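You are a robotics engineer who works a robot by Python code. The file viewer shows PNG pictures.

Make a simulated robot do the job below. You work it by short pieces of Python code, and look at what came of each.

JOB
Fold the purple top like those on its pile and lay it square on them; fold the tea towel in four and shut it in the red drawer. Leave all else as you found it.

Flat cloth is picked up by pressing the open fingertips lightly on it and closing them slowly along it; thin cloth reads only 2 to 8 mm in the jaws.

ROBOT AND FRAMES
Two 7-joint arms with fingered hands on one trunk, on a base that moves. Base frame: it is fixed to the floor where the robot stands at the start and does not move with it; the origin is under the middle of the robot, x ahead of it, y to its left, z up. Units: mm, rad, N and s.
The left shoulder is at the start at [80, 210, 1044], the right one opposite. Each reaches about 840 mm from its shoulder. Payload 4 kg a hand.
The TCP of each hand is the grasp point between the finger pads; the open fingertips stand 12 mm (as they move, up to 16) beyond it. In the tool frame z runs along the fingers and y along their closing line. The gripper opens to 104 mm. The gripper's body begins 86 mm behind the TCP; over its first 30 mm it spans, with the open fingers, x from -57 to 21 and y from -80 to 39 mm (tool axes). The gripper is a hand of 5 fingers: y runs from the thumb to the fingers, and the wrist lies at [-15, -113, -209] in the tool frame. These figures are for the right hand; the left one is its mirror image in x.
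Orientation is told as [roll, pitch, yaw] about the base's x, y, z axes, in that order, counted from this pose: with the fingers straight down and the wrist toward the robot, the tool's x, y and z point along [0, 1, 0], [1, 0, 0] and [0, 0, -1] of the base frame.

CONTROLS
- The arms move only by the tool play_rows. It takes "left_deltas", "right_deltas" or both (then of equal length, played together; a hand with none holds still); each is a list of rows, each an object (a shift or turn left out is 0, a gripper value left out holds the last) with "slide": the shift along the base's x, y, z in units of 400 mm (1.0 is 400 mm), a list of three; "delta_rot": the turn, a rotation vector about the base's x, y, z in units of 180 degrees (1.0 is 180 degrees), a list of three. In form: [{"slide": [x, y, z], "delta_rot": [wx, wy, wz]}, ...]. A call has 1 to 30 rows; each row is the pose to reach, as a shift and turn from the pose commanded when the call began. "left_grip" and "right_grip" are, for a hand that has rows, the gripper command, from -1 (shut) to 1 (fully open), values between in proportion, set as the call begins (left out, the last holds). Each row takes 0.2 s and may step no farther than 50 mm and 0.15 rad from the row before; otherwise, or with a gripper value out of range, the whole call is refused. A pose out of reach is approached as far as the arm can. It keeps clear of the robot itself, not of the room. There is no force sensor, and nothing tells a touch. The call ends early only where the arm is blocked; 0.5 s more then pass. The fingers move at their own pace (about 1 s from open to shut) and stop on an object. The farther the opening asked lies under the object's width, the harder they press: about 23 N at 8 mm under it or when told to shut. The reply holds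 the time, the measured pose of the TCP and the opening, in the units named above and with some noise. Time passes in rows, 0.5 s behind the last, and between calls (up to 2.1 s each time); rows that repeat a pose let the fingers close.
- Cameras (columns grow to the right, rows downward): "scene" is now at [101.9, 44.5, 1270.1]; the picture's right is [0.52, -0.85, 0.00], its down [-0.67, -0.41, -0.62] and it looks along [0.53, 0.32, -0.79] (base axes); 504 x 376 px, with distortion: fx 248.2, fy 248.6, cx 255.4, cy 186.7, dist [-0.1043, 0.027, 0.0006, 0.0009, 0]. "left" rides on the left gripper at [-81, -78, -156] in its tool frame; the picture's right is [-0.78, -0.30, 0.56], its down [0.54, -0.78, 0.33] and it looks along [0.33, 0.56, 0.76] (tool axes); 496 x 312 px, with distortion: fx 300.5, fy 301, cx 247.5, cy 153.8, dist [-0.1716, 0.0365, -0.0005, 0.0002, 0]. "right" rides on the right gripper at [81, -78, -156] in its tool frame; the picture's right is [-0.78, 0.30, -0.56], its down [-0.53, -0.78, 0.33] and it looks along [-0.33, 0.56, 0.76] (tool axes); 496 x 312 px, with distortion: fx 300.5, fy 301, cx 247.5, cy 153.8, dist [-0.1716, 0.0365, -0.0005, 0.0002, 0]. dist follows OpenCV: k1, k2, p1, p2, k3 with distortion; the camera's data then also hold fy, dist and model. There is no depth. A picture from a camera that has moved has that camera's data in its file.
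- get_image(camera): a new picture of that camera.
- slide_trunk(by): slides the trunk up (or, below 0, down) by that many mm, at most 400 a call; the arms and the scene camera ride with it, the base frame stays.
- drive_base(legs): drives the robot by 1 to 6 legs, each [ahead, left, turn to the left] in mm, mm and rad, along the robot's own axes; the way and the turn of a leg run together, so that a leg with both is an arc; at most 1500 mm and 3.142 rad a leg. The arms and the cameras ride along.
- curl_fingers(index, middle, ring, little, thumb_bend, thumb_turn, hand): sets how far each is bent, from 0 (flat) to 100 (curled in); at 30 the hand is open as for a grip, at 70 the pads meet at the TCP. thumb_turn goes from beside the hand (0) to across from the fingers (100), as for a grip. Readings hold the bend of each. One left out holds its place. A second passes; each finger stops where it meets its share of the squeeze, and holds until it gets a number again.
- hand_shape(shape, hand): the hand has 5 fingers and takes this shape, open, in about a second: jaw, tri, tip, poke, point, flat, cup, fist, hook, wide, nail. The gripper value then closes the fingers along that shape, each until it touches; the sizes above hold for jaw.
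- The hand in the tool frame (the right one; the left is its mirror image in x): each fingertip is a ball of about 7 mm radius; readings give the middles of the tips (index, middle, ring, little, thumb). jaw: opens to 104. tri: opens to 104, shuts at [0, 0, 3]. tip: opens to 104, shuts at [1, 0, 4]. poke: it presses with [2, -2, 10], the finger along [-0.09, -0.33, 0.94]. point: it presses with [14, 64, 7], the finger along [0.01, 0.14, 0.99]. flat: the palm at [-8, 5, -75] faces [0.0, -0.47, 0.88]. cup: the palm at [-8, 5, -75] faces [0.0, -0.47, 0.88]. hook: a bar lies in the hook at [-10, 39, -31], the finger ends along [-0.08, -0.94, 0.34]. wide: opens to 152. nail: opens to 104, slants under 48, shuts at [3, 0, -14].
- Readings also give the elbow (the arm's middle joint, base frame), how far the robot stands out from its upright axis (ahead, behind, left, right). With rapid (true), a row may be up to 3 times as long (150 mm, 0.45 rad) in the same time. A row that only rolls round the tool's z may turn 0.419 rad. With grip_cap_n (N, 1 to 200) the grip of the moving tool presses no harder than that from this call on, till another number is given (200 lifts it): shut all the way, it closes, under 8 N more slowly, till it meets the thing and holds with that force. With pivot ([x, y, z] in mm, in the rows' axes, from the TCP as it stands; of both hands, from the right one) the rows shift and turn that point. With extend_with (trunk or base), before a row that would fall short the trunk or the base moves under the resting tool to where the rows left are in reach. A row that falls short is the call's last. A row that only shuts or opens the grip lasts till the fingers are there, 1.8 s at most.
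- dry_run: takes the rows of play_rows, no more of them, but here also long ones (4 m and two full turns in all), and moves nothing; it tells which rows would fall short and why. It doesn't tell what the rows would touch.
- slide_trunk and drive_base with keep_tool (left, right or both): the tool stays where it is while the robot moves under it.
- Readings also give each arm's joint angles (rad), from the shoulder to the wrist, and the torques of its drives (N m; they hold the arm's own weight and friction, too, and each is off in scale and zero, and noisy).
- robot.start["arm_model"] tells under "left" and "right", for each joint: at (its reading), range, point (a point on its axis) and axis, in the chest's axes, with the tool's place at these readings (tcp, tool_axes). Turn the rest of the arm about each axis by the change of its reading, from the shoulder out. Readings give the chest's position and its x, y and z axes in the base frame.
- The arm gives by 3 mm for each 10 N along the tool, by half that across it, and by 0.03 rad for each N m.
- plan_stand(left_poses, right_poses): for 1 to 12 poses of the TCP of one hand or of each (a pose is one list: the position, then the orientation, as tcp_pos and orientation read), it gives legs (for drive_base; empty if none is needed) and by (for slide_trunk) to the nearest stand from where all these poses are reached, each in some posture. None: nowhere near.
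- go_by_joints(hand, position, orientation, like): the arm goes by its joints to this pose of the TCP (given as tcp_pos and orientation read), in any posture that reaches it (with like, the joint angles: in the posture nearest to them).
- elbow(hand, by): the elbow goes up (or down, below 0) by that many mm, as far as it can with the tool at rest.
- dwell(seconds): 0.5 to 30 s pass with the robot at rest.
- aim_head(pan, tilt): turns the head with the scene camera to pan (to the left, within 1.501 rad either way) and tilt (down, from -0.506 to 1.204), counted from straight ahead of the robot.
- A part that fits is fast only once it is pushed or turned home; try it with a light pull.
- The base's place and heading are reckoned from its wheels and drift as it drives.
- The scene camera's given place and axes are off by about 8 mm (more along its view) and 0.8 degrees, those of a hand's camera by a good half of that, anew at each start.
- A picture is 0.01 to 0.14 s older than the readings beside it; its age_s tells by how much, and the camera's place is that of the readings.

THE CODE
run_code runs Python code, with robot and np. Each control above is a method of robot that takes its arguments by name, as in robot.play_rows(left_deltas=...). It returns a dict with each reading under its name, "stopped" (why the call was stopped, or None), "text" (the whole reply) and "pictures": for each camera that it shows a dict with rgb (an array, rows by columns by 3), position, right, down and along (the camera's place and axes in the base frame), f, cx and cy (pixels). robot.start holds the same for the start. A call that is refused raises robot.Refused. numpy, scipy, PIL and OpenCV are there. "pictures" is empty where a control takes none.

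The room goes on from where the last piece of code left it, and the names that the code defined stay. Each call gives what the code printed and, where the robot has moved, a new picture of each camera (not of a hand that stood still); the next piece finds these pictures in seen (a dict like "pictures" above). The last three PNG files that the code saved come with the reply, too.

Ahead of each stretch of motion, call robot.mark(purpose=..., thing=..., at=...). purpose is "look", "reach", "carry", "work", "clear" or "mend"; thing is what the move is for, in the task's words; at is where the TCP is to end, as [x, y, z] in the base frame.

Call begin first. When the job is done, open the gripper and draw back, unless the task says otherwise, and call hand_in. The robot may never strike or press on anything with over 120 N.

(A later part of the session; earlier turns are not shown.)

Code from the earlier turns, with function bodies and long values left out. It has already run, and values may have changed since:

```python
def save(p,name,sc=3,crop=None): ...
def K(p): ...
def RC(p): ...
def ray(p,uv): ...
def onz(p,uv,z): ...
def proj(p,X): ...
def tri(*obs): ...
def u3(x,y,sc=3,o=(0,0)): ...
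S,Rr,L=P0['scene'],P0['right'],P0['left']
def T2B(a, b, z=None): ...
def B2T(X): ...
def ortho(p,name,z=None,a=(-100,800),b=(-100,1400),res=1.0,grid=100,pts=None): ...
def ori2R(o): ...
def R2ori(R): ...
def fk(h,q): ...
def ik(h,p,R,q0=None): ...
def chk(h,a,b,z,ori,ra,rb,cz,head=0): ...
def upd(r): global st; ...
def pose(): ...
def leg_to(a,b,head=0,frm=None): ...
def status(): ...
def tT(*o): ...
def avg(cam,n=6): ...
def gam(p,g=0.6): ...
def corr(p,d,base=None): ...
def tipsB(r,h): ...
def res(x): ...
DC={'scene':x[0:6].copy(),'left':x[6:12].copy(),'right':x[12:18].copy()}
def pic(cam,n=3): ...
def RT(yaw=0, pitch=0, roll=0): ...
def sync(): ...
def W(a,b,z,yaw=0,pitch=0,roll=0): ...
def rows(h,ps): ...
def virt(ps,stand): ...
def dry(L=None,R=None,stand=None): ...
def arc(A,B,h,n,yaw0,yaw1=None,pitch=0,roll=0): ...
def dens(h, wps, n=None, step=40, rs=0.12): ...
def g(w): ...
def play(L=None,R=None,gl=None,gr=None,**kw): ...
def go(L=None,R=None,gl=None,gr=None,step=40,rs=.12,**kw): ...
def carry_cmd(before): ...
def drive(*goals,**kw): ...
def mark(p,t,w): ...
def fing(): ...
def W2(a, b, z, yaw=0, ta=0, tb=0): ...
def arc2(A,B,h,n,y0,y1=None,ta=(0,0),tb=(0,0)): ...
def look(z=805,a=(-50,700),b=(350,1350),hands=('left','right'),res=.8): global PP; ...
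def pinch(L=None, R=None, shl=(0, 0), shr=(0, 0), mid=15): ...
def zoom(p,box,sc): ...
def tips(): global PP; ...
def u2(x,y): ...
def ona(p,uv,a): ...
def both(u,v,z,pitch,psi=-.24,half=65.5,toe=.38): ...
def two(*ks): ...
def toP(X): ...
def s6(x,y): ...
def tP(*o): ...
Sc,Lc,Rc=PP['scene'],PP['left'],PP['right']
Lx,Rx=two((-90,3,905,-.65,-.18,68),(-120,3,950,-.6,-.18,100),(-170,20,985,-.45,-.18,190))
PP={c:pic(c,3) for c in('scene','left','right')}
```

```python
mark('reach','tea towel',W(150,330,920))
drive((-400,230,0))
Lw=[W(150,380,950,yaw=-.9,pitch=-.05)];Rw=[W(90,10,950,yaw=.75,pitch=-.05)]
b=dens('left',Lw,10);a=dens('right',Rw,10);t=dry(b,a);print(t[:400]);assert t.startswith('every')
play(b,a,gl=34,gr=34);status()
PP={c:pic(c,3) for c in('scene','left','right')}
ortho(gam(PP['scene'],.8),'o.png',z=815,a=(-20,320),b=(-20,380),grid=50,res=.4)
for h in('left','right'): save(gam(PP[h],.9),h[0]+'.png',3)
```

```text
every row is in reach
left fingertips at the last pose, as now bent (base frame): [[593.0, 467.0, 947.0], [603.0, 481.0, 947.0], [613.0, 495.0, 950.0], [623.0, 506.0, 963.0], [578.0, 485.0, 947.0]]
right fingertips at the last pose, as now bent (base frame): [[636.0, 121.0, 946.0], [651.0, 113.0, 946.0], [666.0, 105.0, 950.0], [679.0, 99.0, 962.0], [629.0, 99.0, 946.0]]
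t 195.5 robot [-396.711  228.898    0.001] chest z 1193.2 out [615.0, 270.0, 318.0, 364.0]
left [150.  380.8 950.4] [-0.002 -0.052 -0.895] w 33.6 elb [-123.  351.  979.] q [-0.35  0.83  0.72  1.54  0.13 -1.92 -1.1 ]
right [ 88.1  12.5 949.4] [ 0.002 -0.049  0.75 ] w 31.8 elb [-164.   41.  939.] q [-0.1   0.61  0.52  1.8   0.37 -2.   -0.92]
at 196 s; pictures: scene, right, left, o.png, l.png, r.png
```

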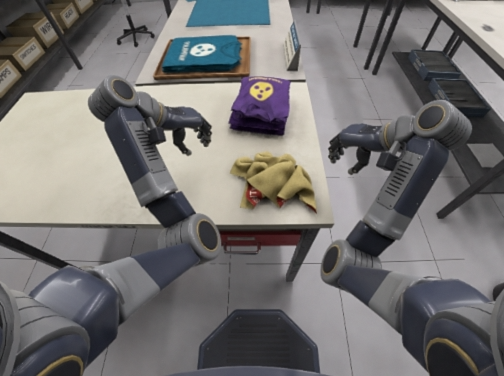

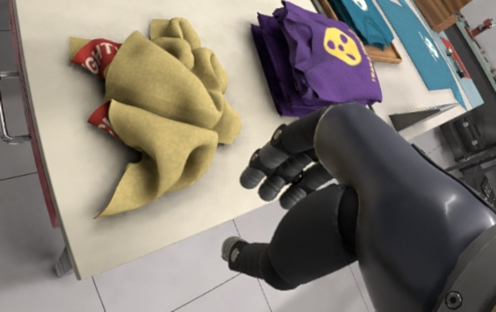

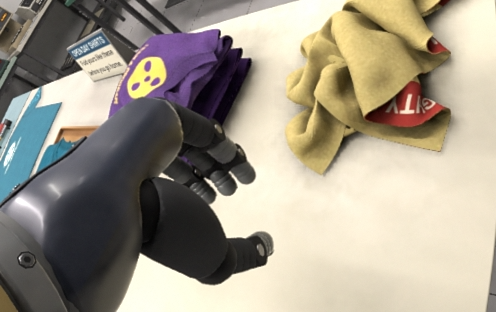

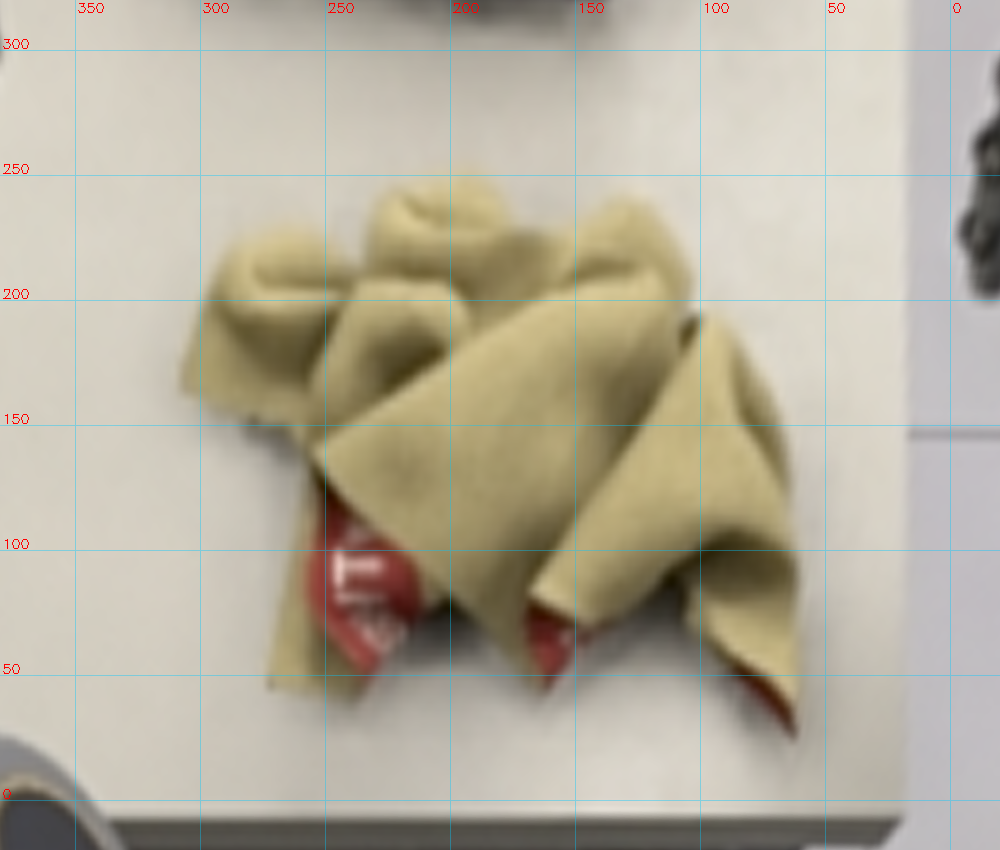

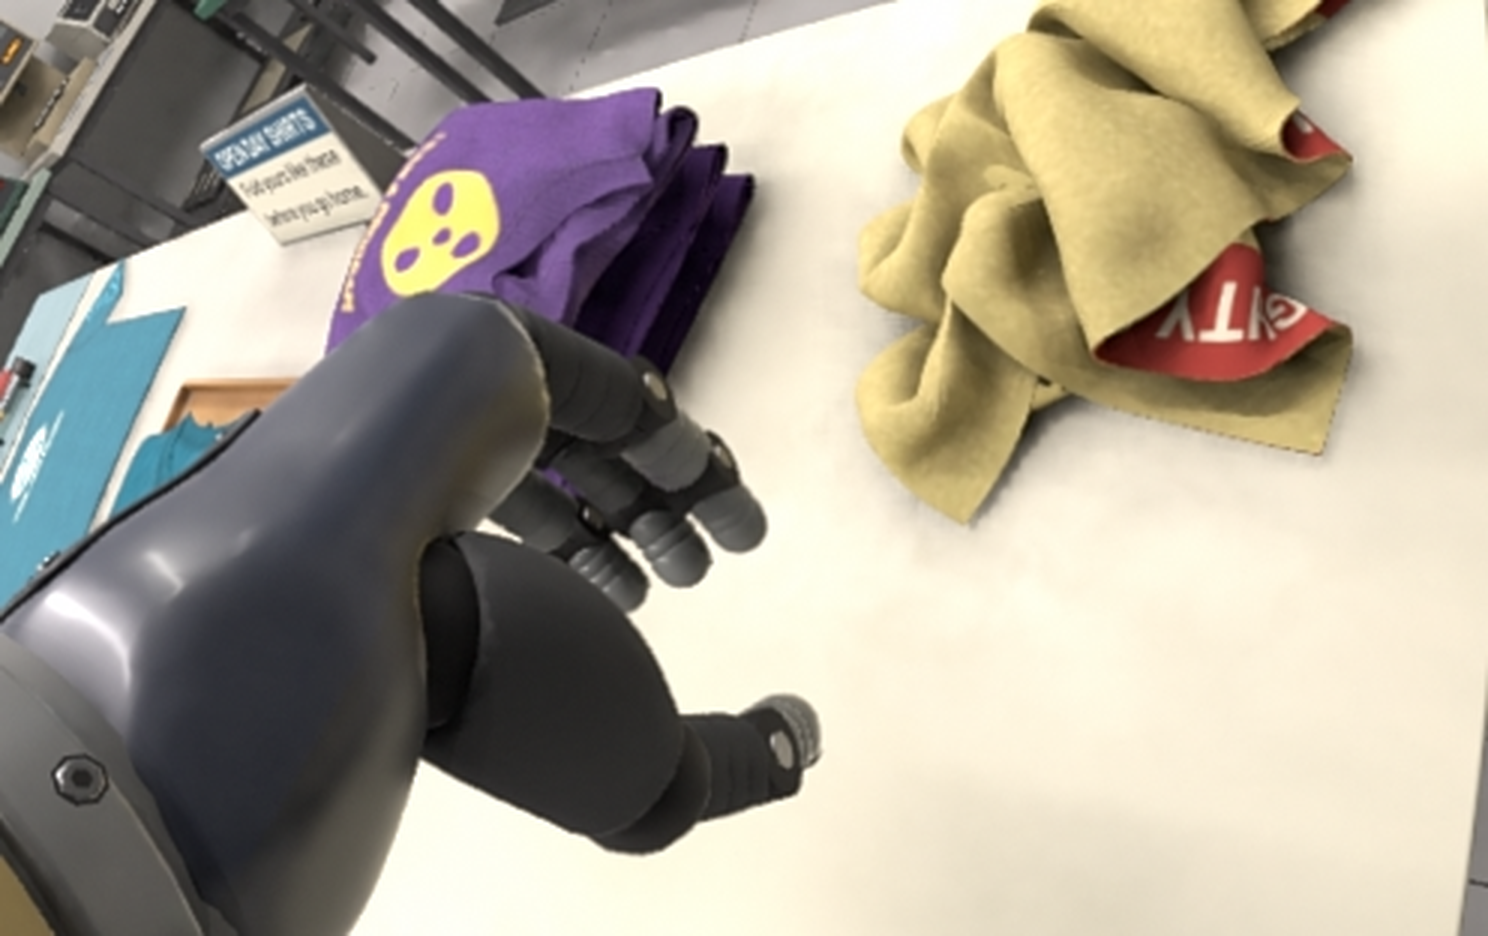

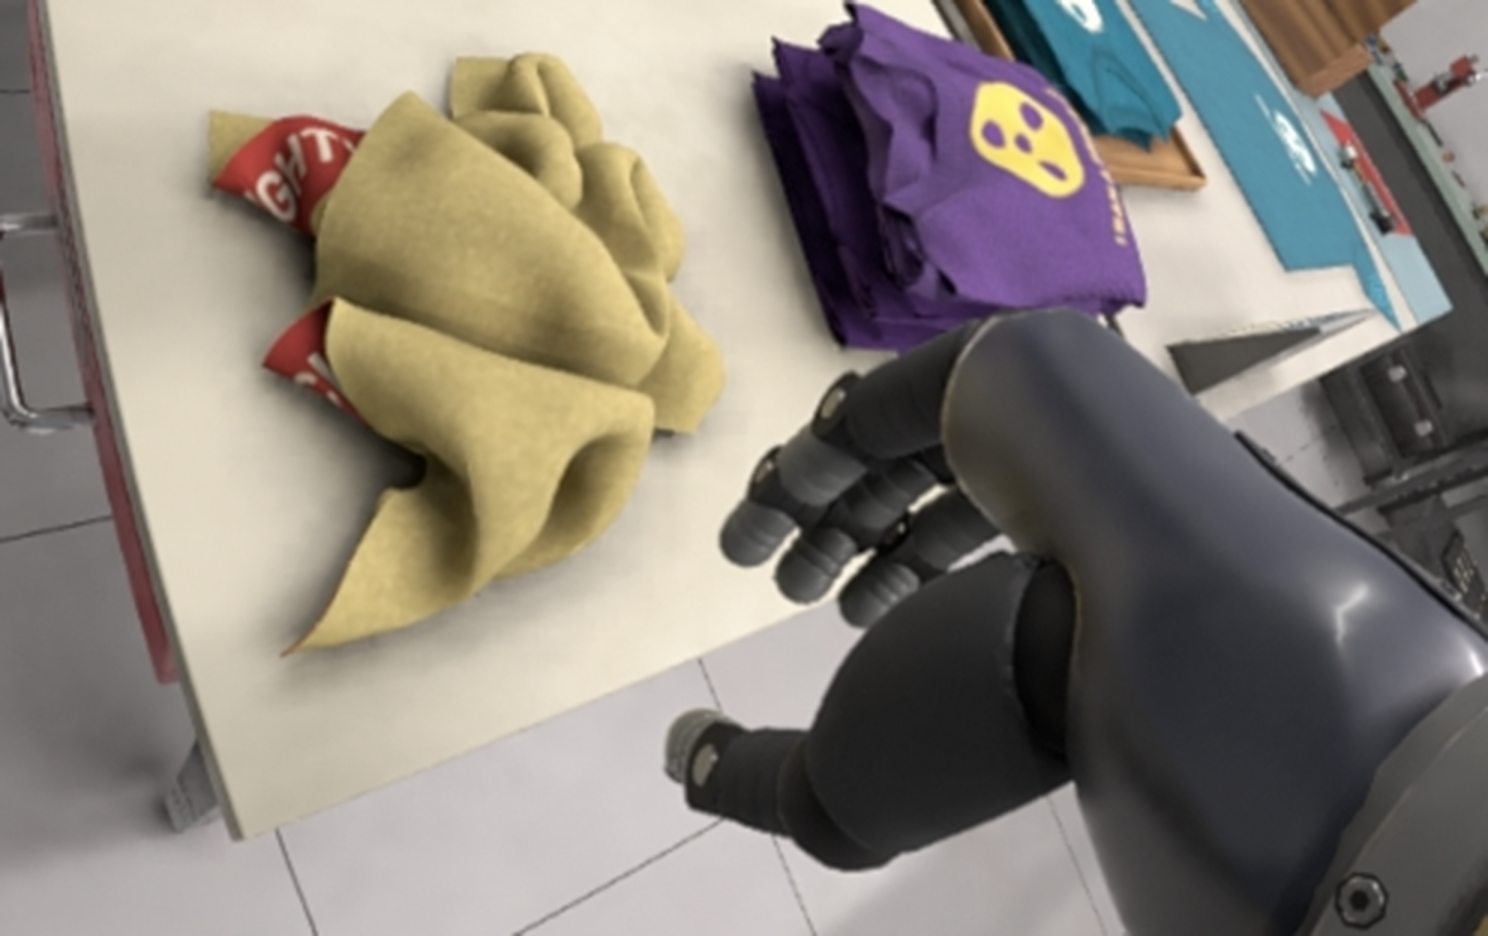

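```python
Sc,Lc,Rc=PP['scene'],PP['left'],PP['right']
for n,l,r in [('C',(1323,454),(211,110)),('Cfold',(1352,328),(212,184)),('redtop',(1215,380),(285,117)),('B',(1095,352),(410,92)),('E',(1353,157),(262,364)),('E2',(1290,108),(333,298)),('A',(966,523),(457,57))]:
    print(n,tT((Lc,u3(*l)),(Rc,u3(*r))))
print('D',tT((Rc,u3(283,656)),(corr(Rr,DC['right']),u3(659,201))))
for z in(802,812,822): print(z,B2T(onz(Rc,u3(283,656),z)).round(),B2T(onz(Sc,(317,212),z)).round(),B2T(onz(Rc,u3(390,490),z)).round(),B2T(onz(Rc,u3(490,585),z)).round())
print('corner',B2T(onz(Rc,u3(243,838),799)).round())
ortho(gam(Lc,.9),'o.png',z=801,a=(0,200),b=(150,350),grid=20,res=.2)
ortho(gam(Rc,.9),'o2.png',z=805,a=(0,200),b=(0,200),grid=20,res=.2);
save(gam(Sc,.7),'a.png',10,(222,140,332,225))
```

```text
C (array([ 55.5, 273.3, 803.1]), array([0.7, 0.7]))
Cfold (array([ 48.1, 231.7, 810.8]), array([1.5, 1.5]))
redtop (array([ 84.2, 257. , 818.9]), array([6.3, 6.3]))
B (array([125. , 255.2, 837. ]), array([1.7, 1.7]))
E (array([ 50.1, 158.6, 806.9]), array([1.3, 1.3]))
E2 (array([ 68.8, 162.5, 840.6]), array([0.9, 0.9]))
A (array([174. , 308.9, 803.7]), array([1.3, 1.3]))
D (array([ 24.8,  56.1, 816.5]), array([2.5, 2.5]))
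802 [ 29.  60. 802.] [ 35.  56. 802.] [ 81. 106. 802.] [105.  63. 802.]
812 [ 27.  59. 812.] [ 30.  59. 812.] [ 77. 103. 812.] [100.  62. 812.]
822 [ 25.  57. 822.] [ 24.  61. 822.] [ 73. 100. 822.] [ 96.  60. 822.]
corner [  1.  12. 799.]
at 196 s; pictures: o.png, o2.png, a.png
```

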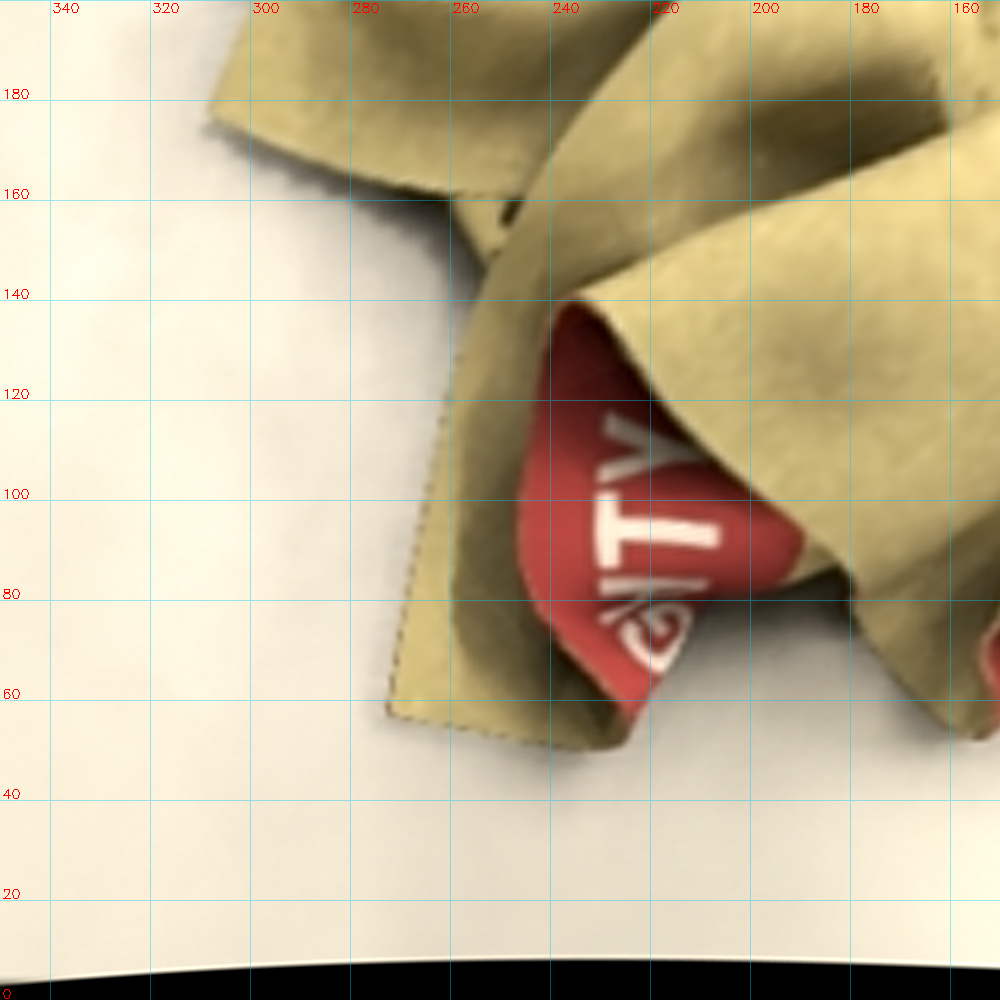

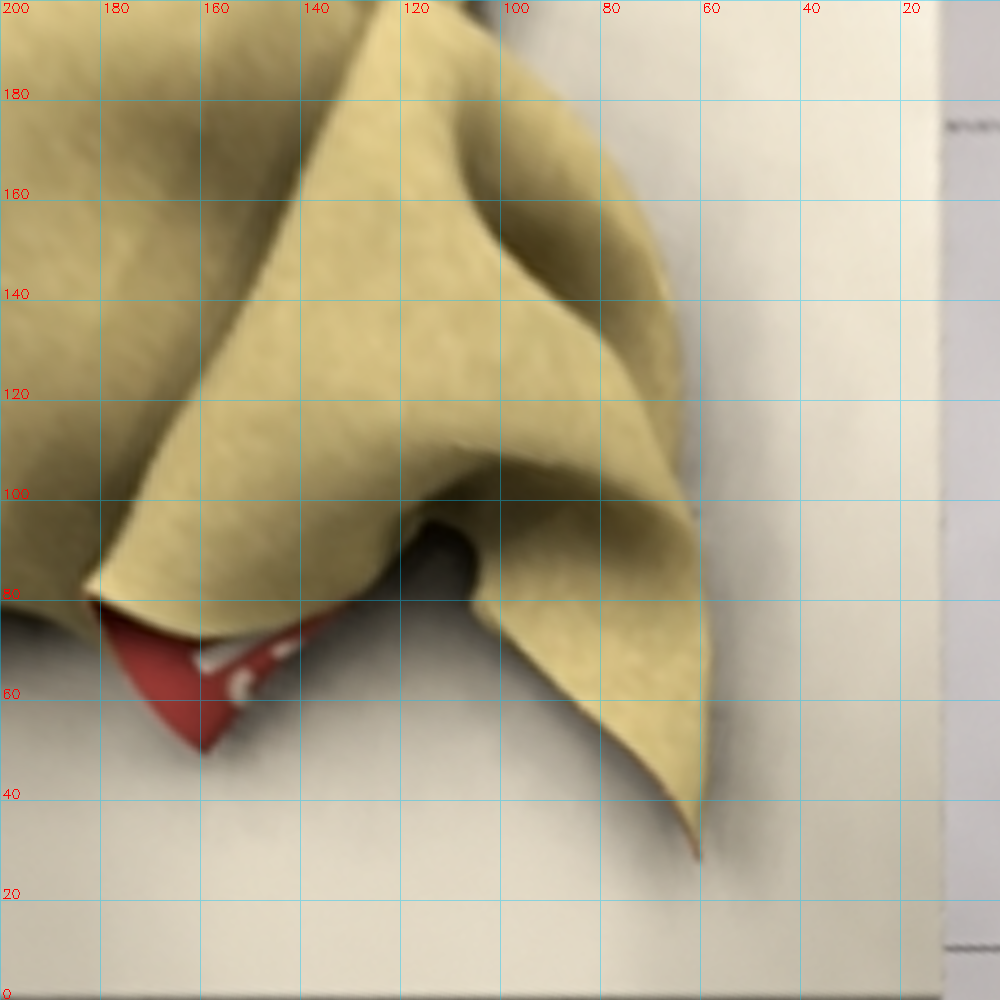

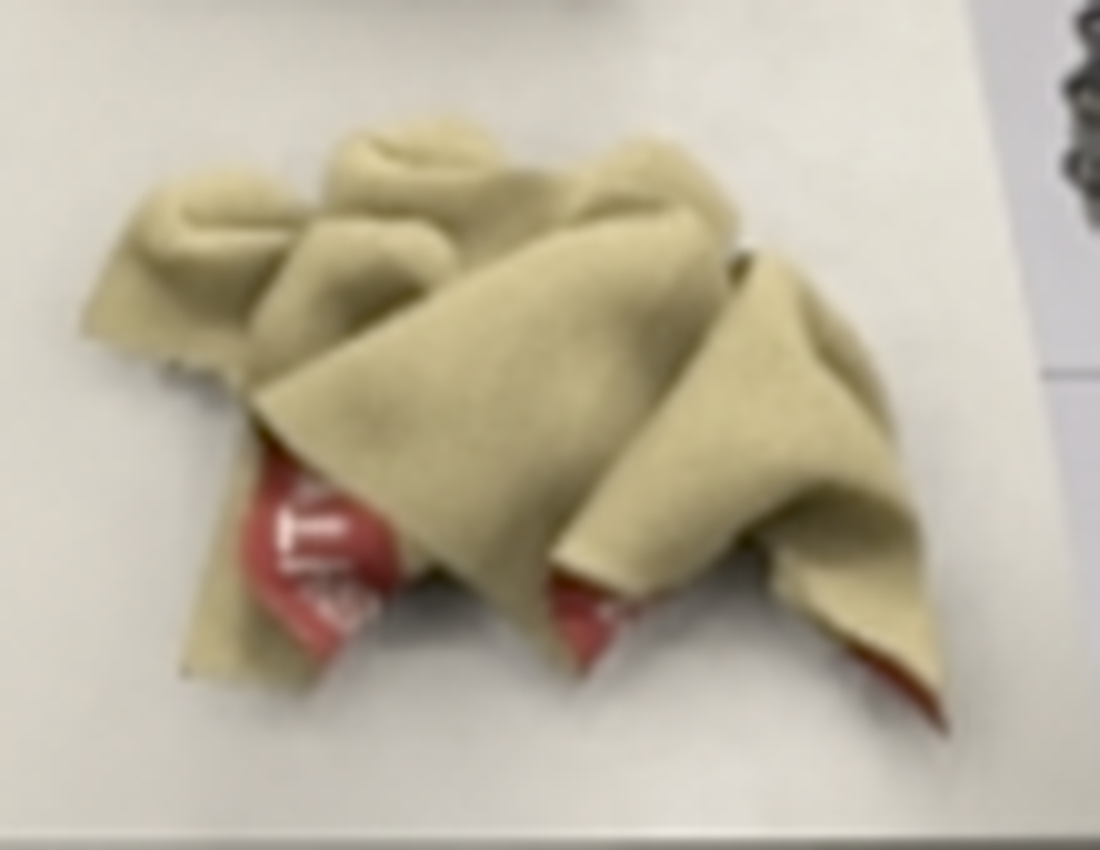

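```python
Lw=[W(95,300,870,yaw=-.3),W(80,276,830,yaw=-.05),W(80,274,817,yaw=-.05),W(80,262,816,yaw=-.05),W(80,262,808,yaw=-.05)]
Rw=[W(45,55,870,yaw=.45),W(40,63,830,yaw=.38),W(40,63,808,yaw=.38)]
b=dens('left',Lw,16,14);a=dens('right',Rw,16,14);t=dry(b,a);print(t[:500]);assert t.startswith('every')
mark('reach','tea towel',Lw[-1])
play(b,a,gl=29,gr=40,grip_cap_n=13);fing();tips()
```

```text
every row is in reach
left fingertips at the last pose, as now bent (base frame): [[579.0, 345.0, 804.0], [575.0, 362.0, 804.0], [572.0, 378.0, 808.0], [569.0, 392.0, 820.0], [530.0, 340.0, 805.0]]
right fingertips at the last pose, as now bent (base frame): [[587.0, 165.0, 803.0], [598.0, 152.0, 803.0], [609.0, 139.0, 807.0], [619.0, 129.0, 819.0], [553.0, 130.0, 804.0]]
left 30.0 [[99.0, 253.0, 809.0], [102.0, 271.0, 808.0], [103.0, 287.0, 812.0], [105.0, 301.0, 824.0], [57.0, 263.0, 809.0]] dz 4.5 tq [-0.17, 4.46, -0.6, 2.19, 0.24, -0.14, -0.19]
right 38.0 [[63.0, 78.0, 809.0], [70.0, 63.0, 810.0], [78.0, 48.0, 814.0], [84.0, 36.0, 826.0], [15.0, 53.0, 810.0]] dz 5.3 tq [-0.44, 0.03, -1.11, 1.16, -0.11, -0.53, 0.05]
at 199 s; pictures: scene, right, left, a.png
```

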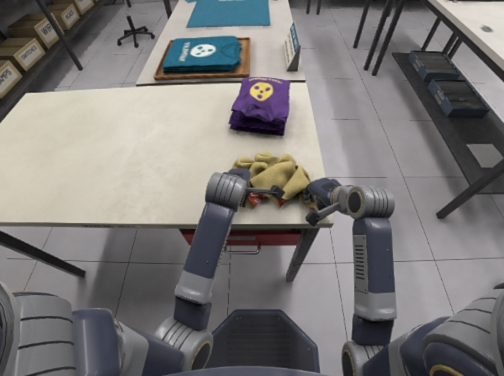

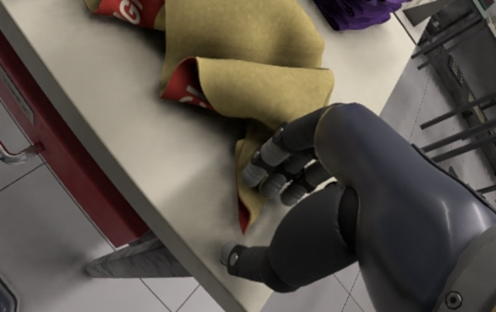

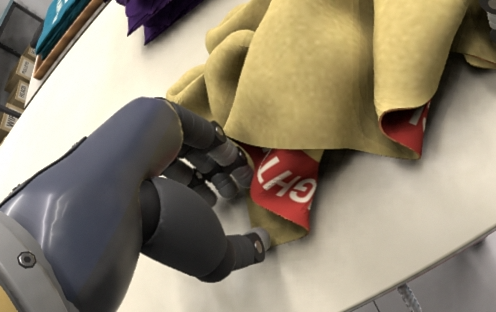

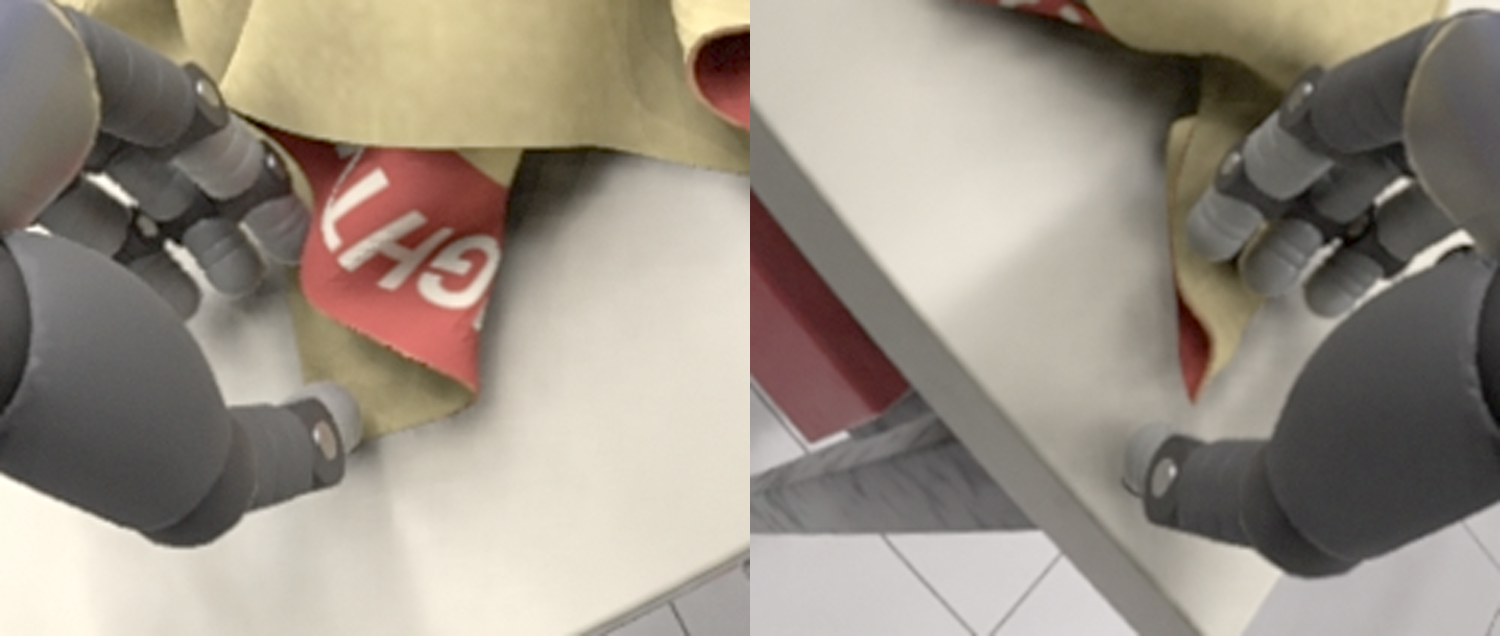

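```python
play([W(80,261,808,yaw=-.05)],[W(45,65,808,yaw=.38)],gl=15,gr=20)
play([W(80,261,808,yaw=-.05)]*5,[W(48,66,808,yaw=.38)]*5,gl=0,gr=0);fing();tips()
```

```text
left 8.5 [[90.0, 253.0, 809.0], [88.0, 271.0, 810.0], [88.0, 286.0, 811.0], [91.0, 303.0, 822.0], [77.0, 259.0, 811.0]] dz 3.3 tq [-0.1, 4.79, -0.36, 3.2, 0.12, -0.07, -0.21]
right 13.1 [[54.0, 76.0, 810.0], [61.0, 62.0, 809.0], [67.0, 46.0, 810.0], [74.0, 32.0, 823.0], [47.0, 70.0, 813.0]] dz 2.8 tq [0.2, 2.25, -0.79, 2.89, -0.26, 0.08, 0.06]
at 202 s; pictures: scene, right, left, a.png
```

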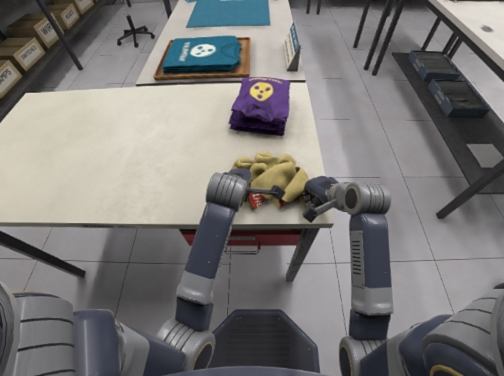

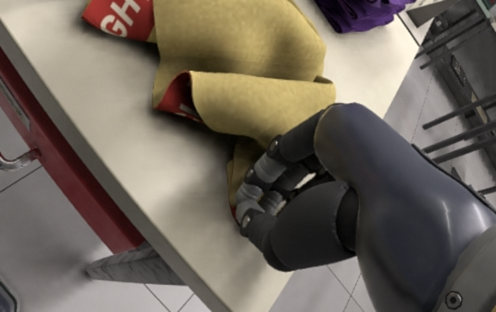

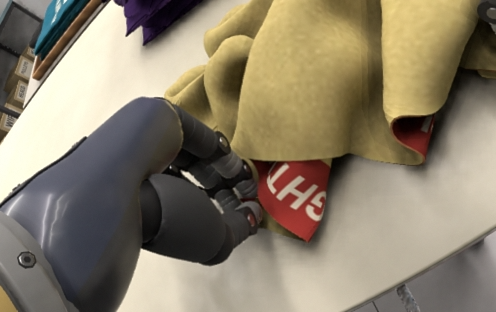

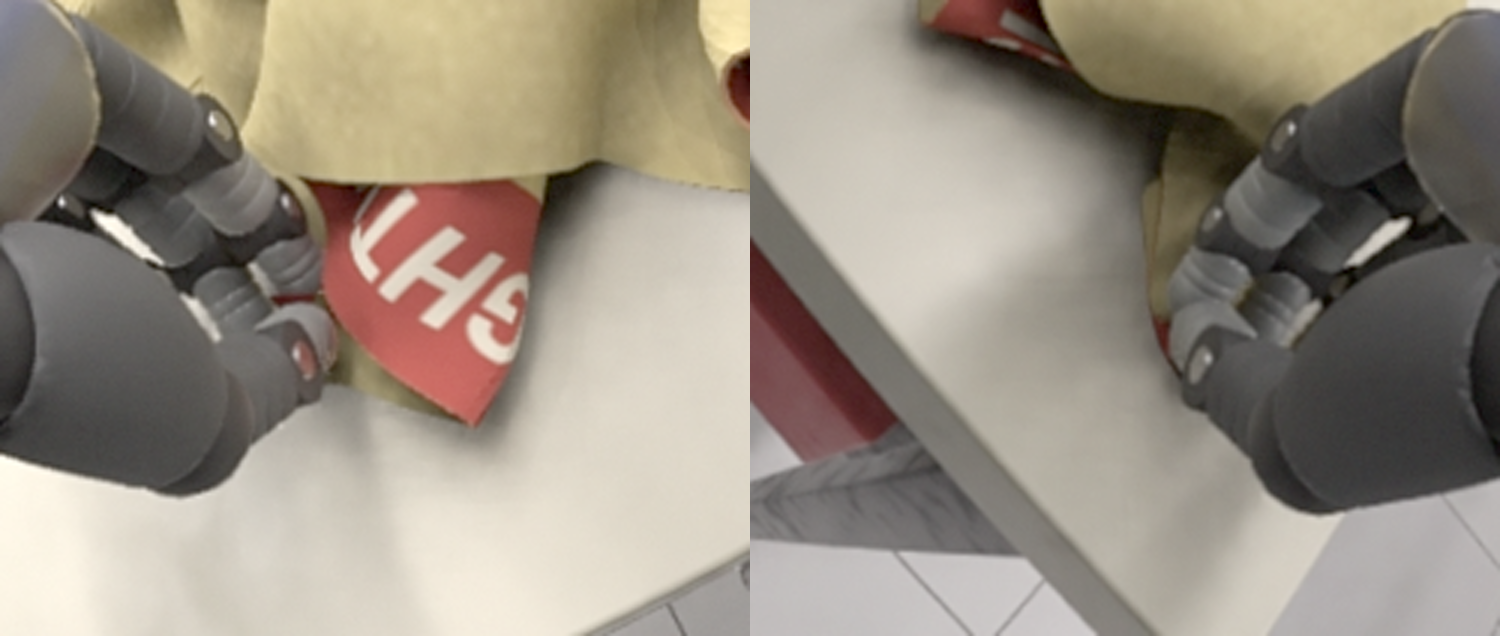

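```python
mark('work','tea towel',W(60,40,880))
go([W(78,266,840,yaw=-.08),W(72,295,880,yaw=-.15)],[W(46,62,840,yaw=.35),W(48,45,880,yaw=.3)],step=16);fing();tips()
```

```text
left 2.8 [[80.0, 287.0, 874.0], [78.0, 304.0, 877.0], [80.0, 319.0, 879.0], [83.0, 336.0, 891.0], [69.0, 293.0, 878.0]] dz -1.0 tq [0.04, 6.97, -0.86, 5.32, 0.07, 0.78, -0.1]
right 4.8 [[54.0, 54.0, 877.0], [59.0, 38.0, 877.0], [59.0, 22.0, 879.0], [67.0, 7.0, 892.0], [47.0, 47.0, 880.0]] dz 0.1 tq [-0.24, 5.84, -0.7, 4.37, 0.16, 0.79, 0.16]
at 203 s; pictures: scene, right, left, a.png
```

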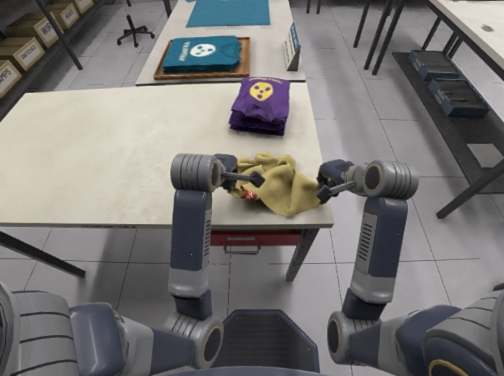

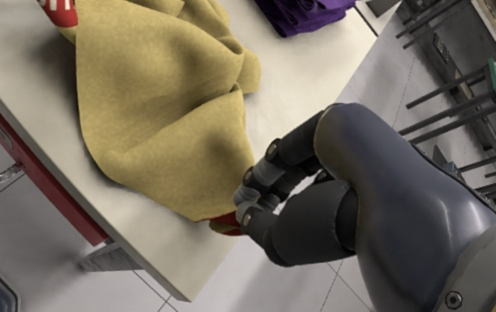

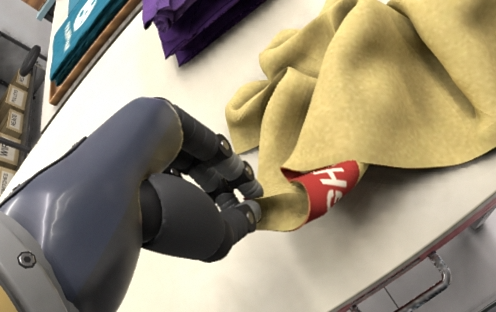

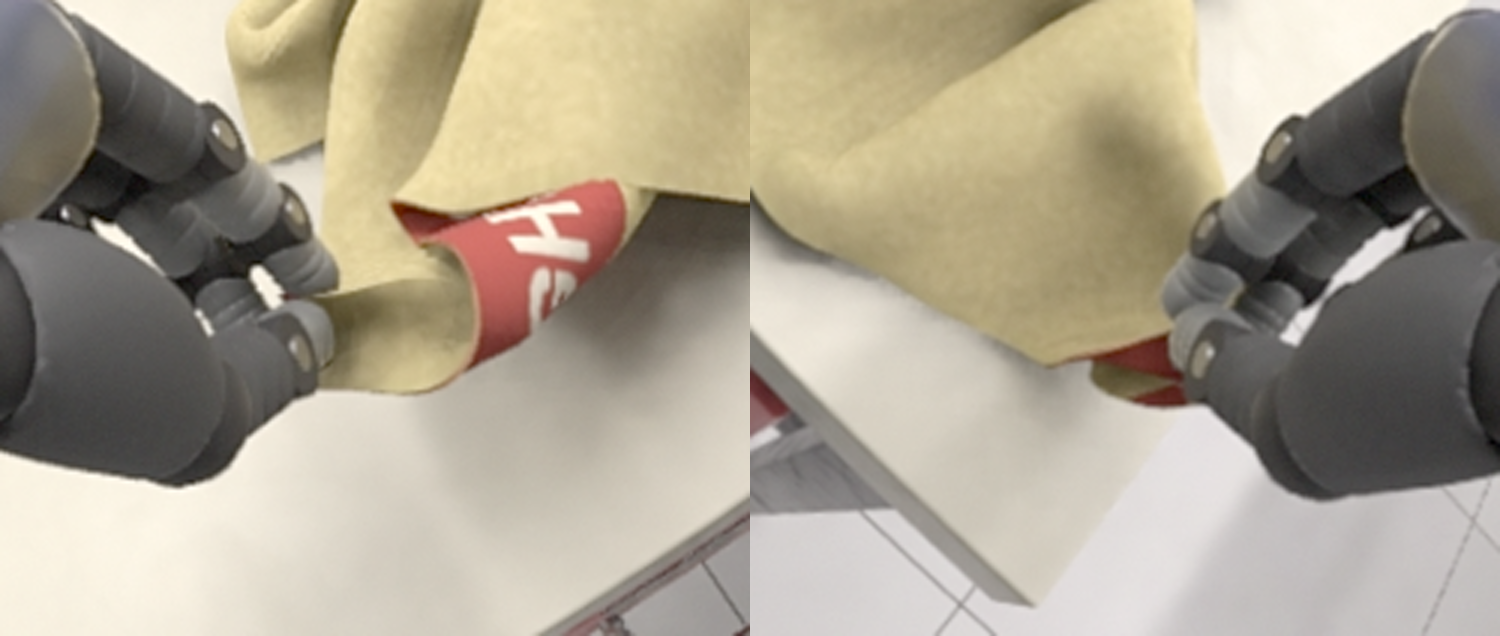

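```python
Lw=[W(75,380,950,yaw=-.2,pitch=-.2),W(85,470,1060,yaw=-.2,pitch=-.55)]
Rw=[W(60,60,950,yaw=.25,pitch=-.2),W(85,105,1060,yaw=.2,pitch=-.55)]
b=dens('left',Lw,10,26);a=dens('right',Rw,10,26);t=dry(b,a);print(t[:500]);assert t.startswith('every')
mark('work','tea towel',Rw[-1])
play(b,a);fing()
def view(sc=3):
    global PP
    PP={c:pic(c,1) for c in('scene','left','right')}
    save(gam(PP['scene'],.8),'a.png',sc)
view()
```

```text
every row is in reach
left fingertips at the last pose, as now bent (base frame): [[510.0, 540.0, 1062.0], [503.0, 558.0, 1061.0], [500.0, 573.0, 1062.0], [494.0, 589.0, 1073.0], [497.0, 546.0, 1058.0]]
right fingertips at the last pose, as now bent (base frame): [[608.0, 208.0, 1061.0], [616.0, 193.0, 1061.0], [620.0, 176.0, 1061.0], [623.0, 160.0, 1073.0], [603.0, 199.0, 1059.0]]
left 2.8 [[95.0, 462.0, 1060.0], [94.0, 481.0, 1060.0], [96.0, 497.0, 1061.0], [94.0, 514.0, 1072.0], [85.0, 471.0, 1058.0]] dz -0.5 tq [-0.24, 7.14, -1.06, 3.52, 0.96, 1.08, -0.09]
right 4.8 [[92.0, 114.0, 1061.0], [95.0, 98.0, 1061.0], [93.0, 81.0, 1061.0], [92.0, 64.0, 1073.0], [84.0, 108.0, 1059.0]] dz -0.5 tq [-0.02, 6.06, -1.45, 3.29, 0.09, 1.29, 0.18]
at 208 s; pictures: scene, right, left, a.png
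```

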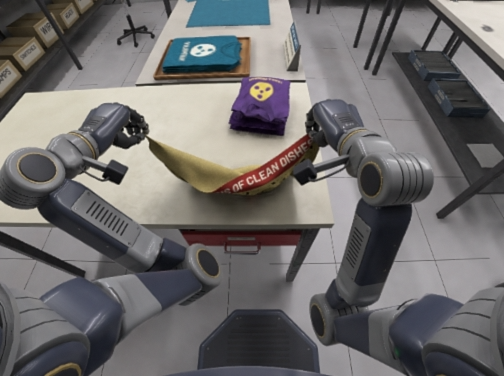

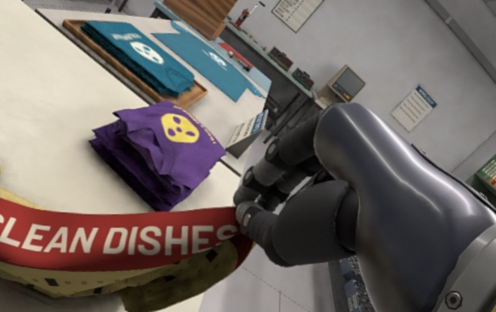

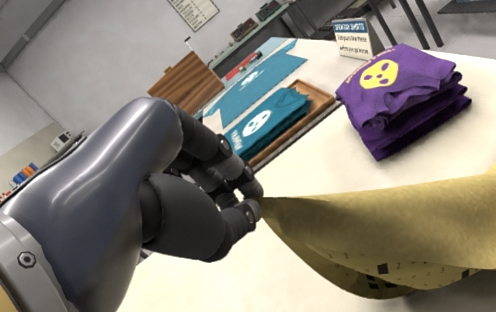

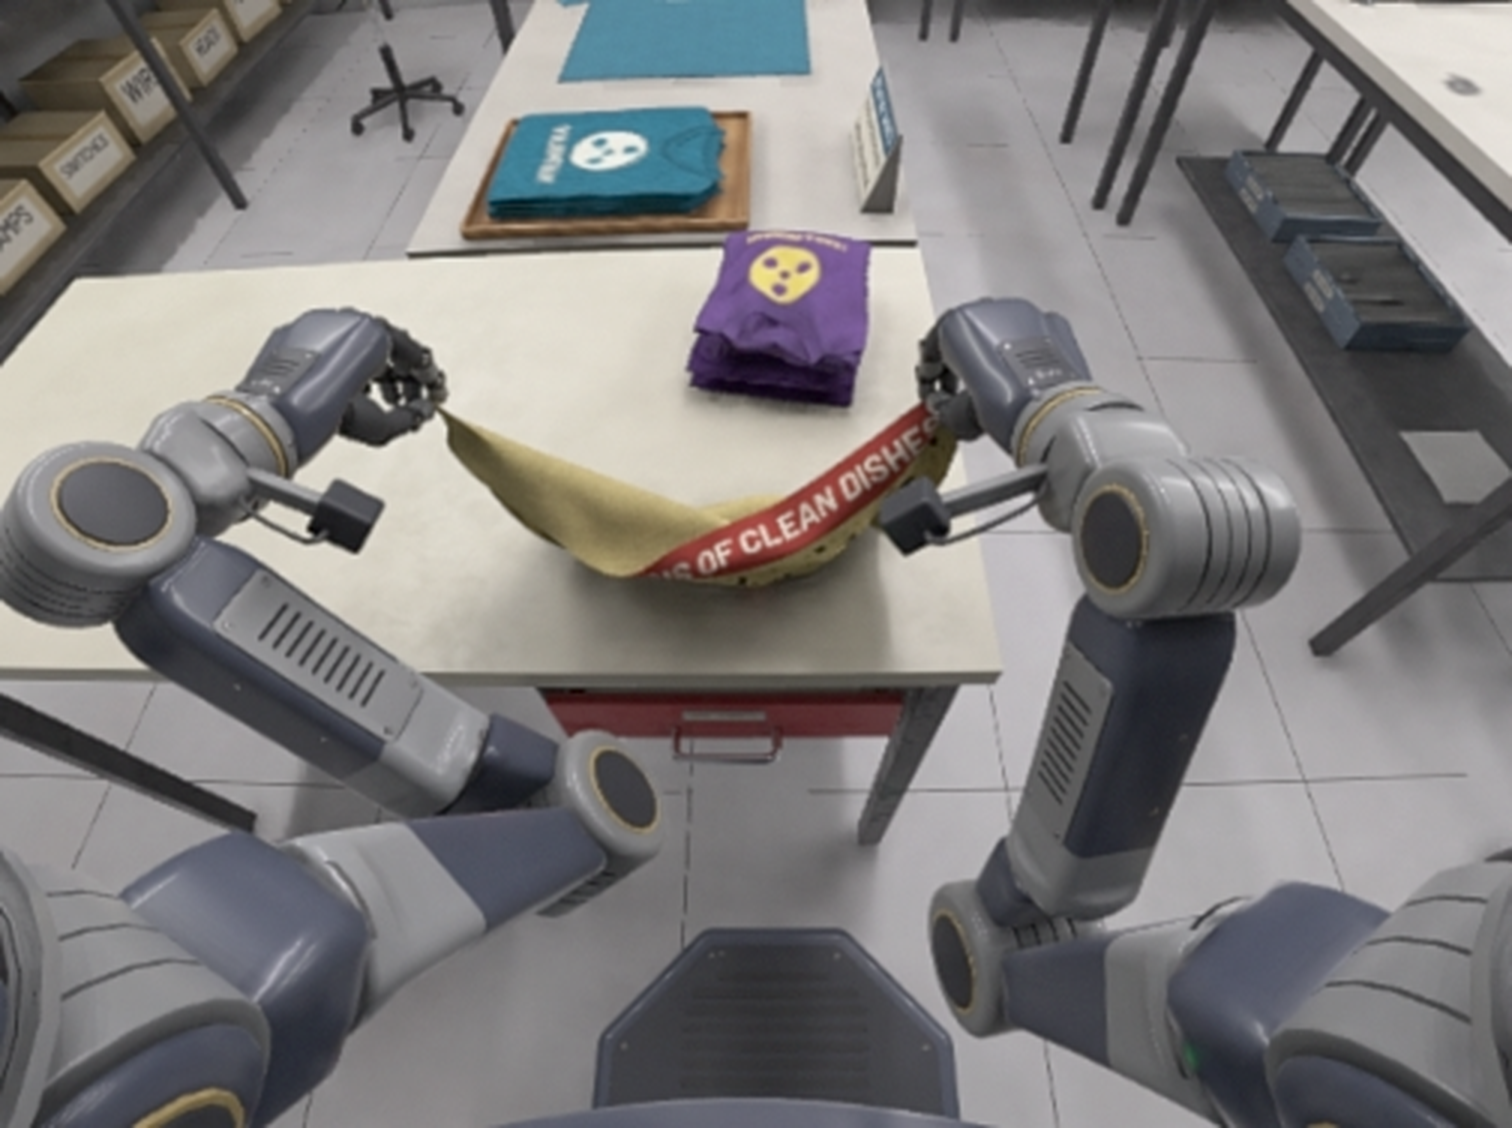

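```python
mark('work','tea towel',W(85,95,1240))
go([W(85,495,1060,yaw=-.2,pitch=-.55)],[W(85,95,1060,yaw=.2,pitch=-.55)],step=10)
upd(robot.slide_trunk(by=170));sync();fing();status();view()
```

```text
left 2.8 [[94.0, 485.0, 1230.0], [94.0, 504.0, 1230.0], [96.0, 520.0, 1232.0], [94.0, 538.0, 1243.0], [85.0, 495.0, 1228.0]] dz 0.0 tq [0.41, 8.46, -1.58, 3.4, 1.0, 0.91, -0.13]
right 4.8 [[94.0, 106.0, 1230.0], [96.0, 89.0, 1230.0], [95.0, 73.0, 1229.0], [94.0, 56.0, 1242.0], [86.0, 99.0, 1228.0]] dz 0.0 tq [0.09, 6.74, -1.56, 2.66, 0.02, 1.2, 0.11]
t 212.1 robot [-396.807  228.927    0.001] chest z 1363.2 out [516.0, 270.0, 381.0, 298.0]
left [  87.4  494.6 1229.8] [ 0.    -0.547 -0.201] w 2.8 elb [-157.  362. 1121.] q [-0.34  0.67  1.    2.21  0.37 -1.78 -0.76]
right [  85.9   98.1 1228.1] [ 0.001 -0.55   0.199] w 4.8 elb [-242.   67. 1077.] q [-0.52  0.36  0.43  2.32  0.02 -1.46 -0.17]
at 212 s; pictures: scene, right, left, a.png
```

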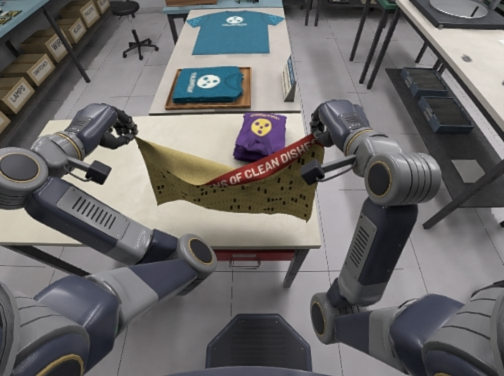

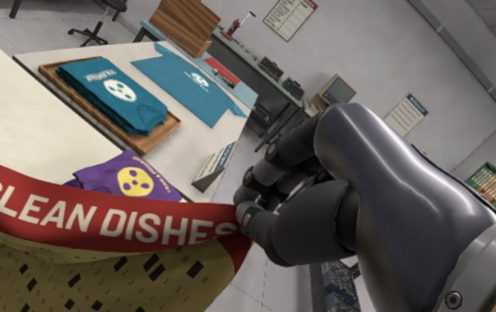

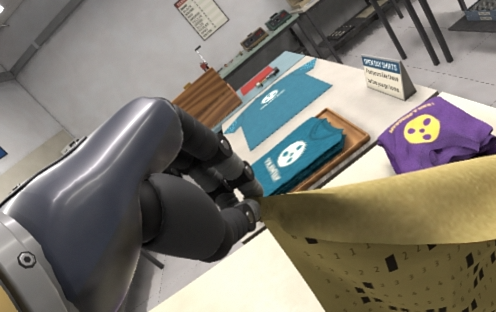

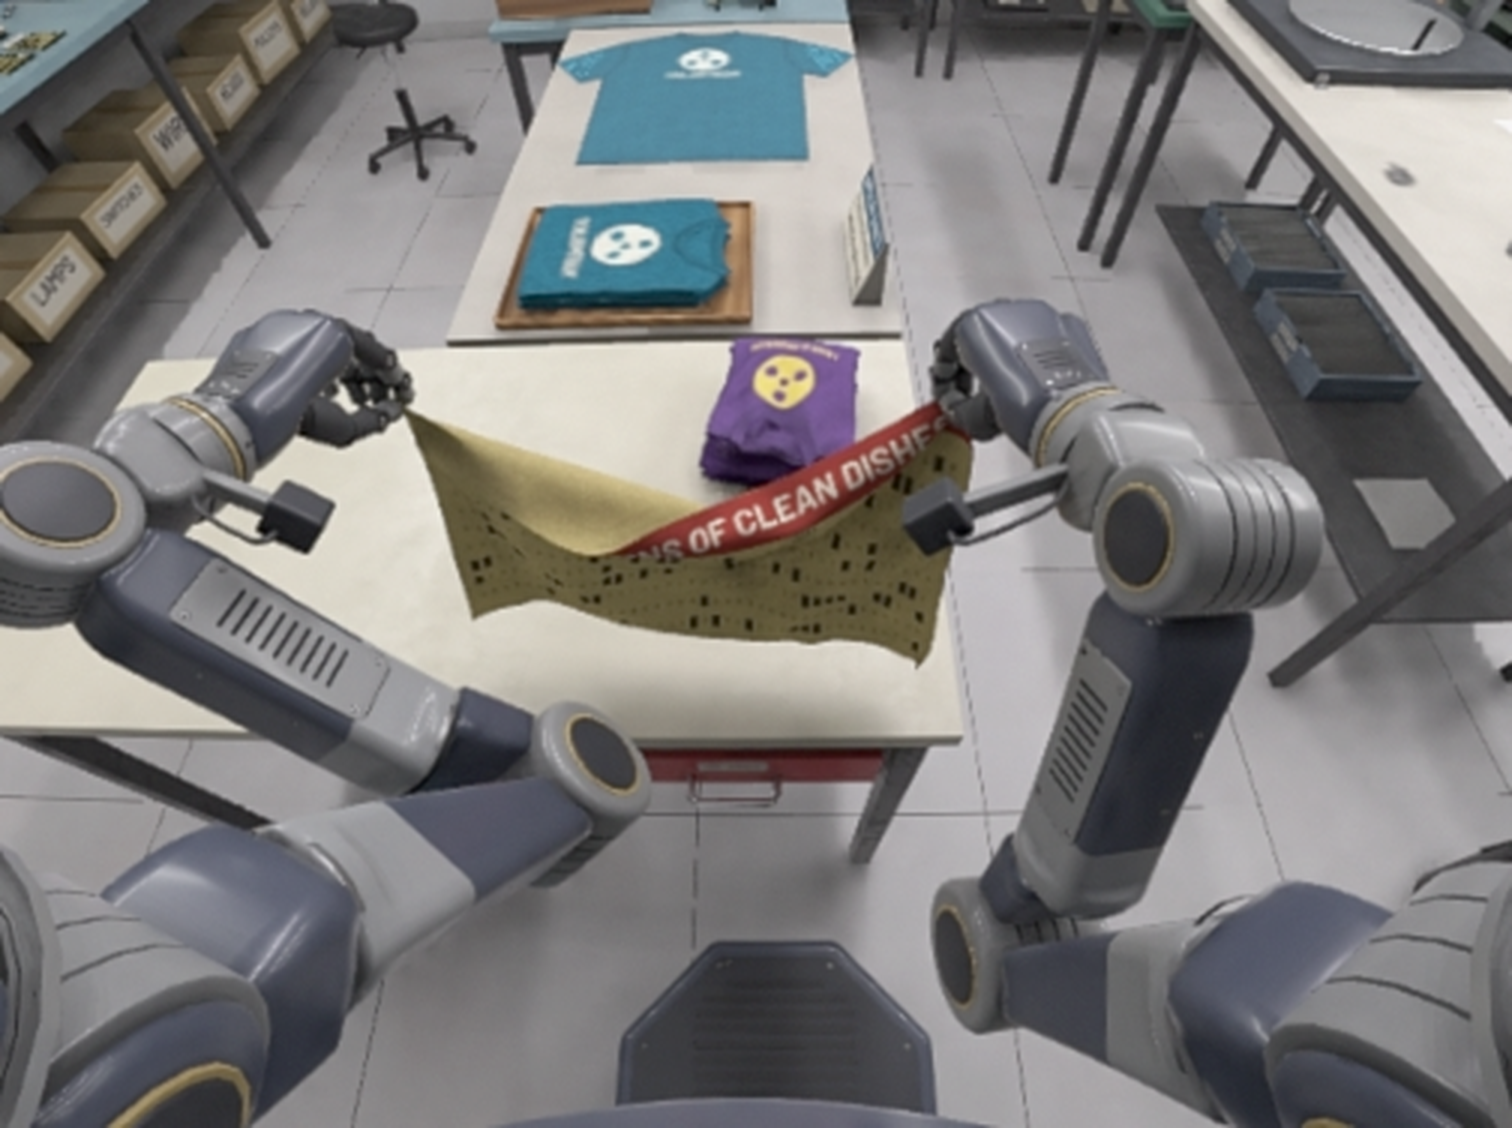

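```python
Sc=PP['scene']
for uv in [(473,617),(918,667),(700,637),(700,505),(410,410),(940,405)]:
    print(uv,[ona(Sc,u3(*uv),a).round().tolist() for a in(60,90,120)])
for h in('left','right'): save(gam(PP[h],.7),h[0]+'.png',2)
```

```text
(473, 617) [[60.0, 516.0, 971.0], [90.0, 541.0, 918.0], [120.0, 566.0, 864.0]]
(918, 667) [[60.0, 67.0, 856.0], [90.0, 53.0, 793.0], [120.0, 40.0, 730.0]]
(700, 637) [[60.0, 297.0, 929.0], [90.0, 304.0, 872.0], [120.0, 310.0, 815.0]]
(700, 505) [[60.0, 279.0, 1143.0], [90.0, 284.0, 1105.0], [120.0, 288.0, 1066.0]]
(410, 410) [[60.0, 464.0, 1249.0], [90.0, 485.0, 1220.0], [120.0, 505.0, 1191.0]]
(940, 405) [[60.0, 114.0, 1247.0], [90.0, 105.0, 1217.0], [120.0, 95.0, 1188.0]]
at 212 s; pictures: l.png, r.png
```

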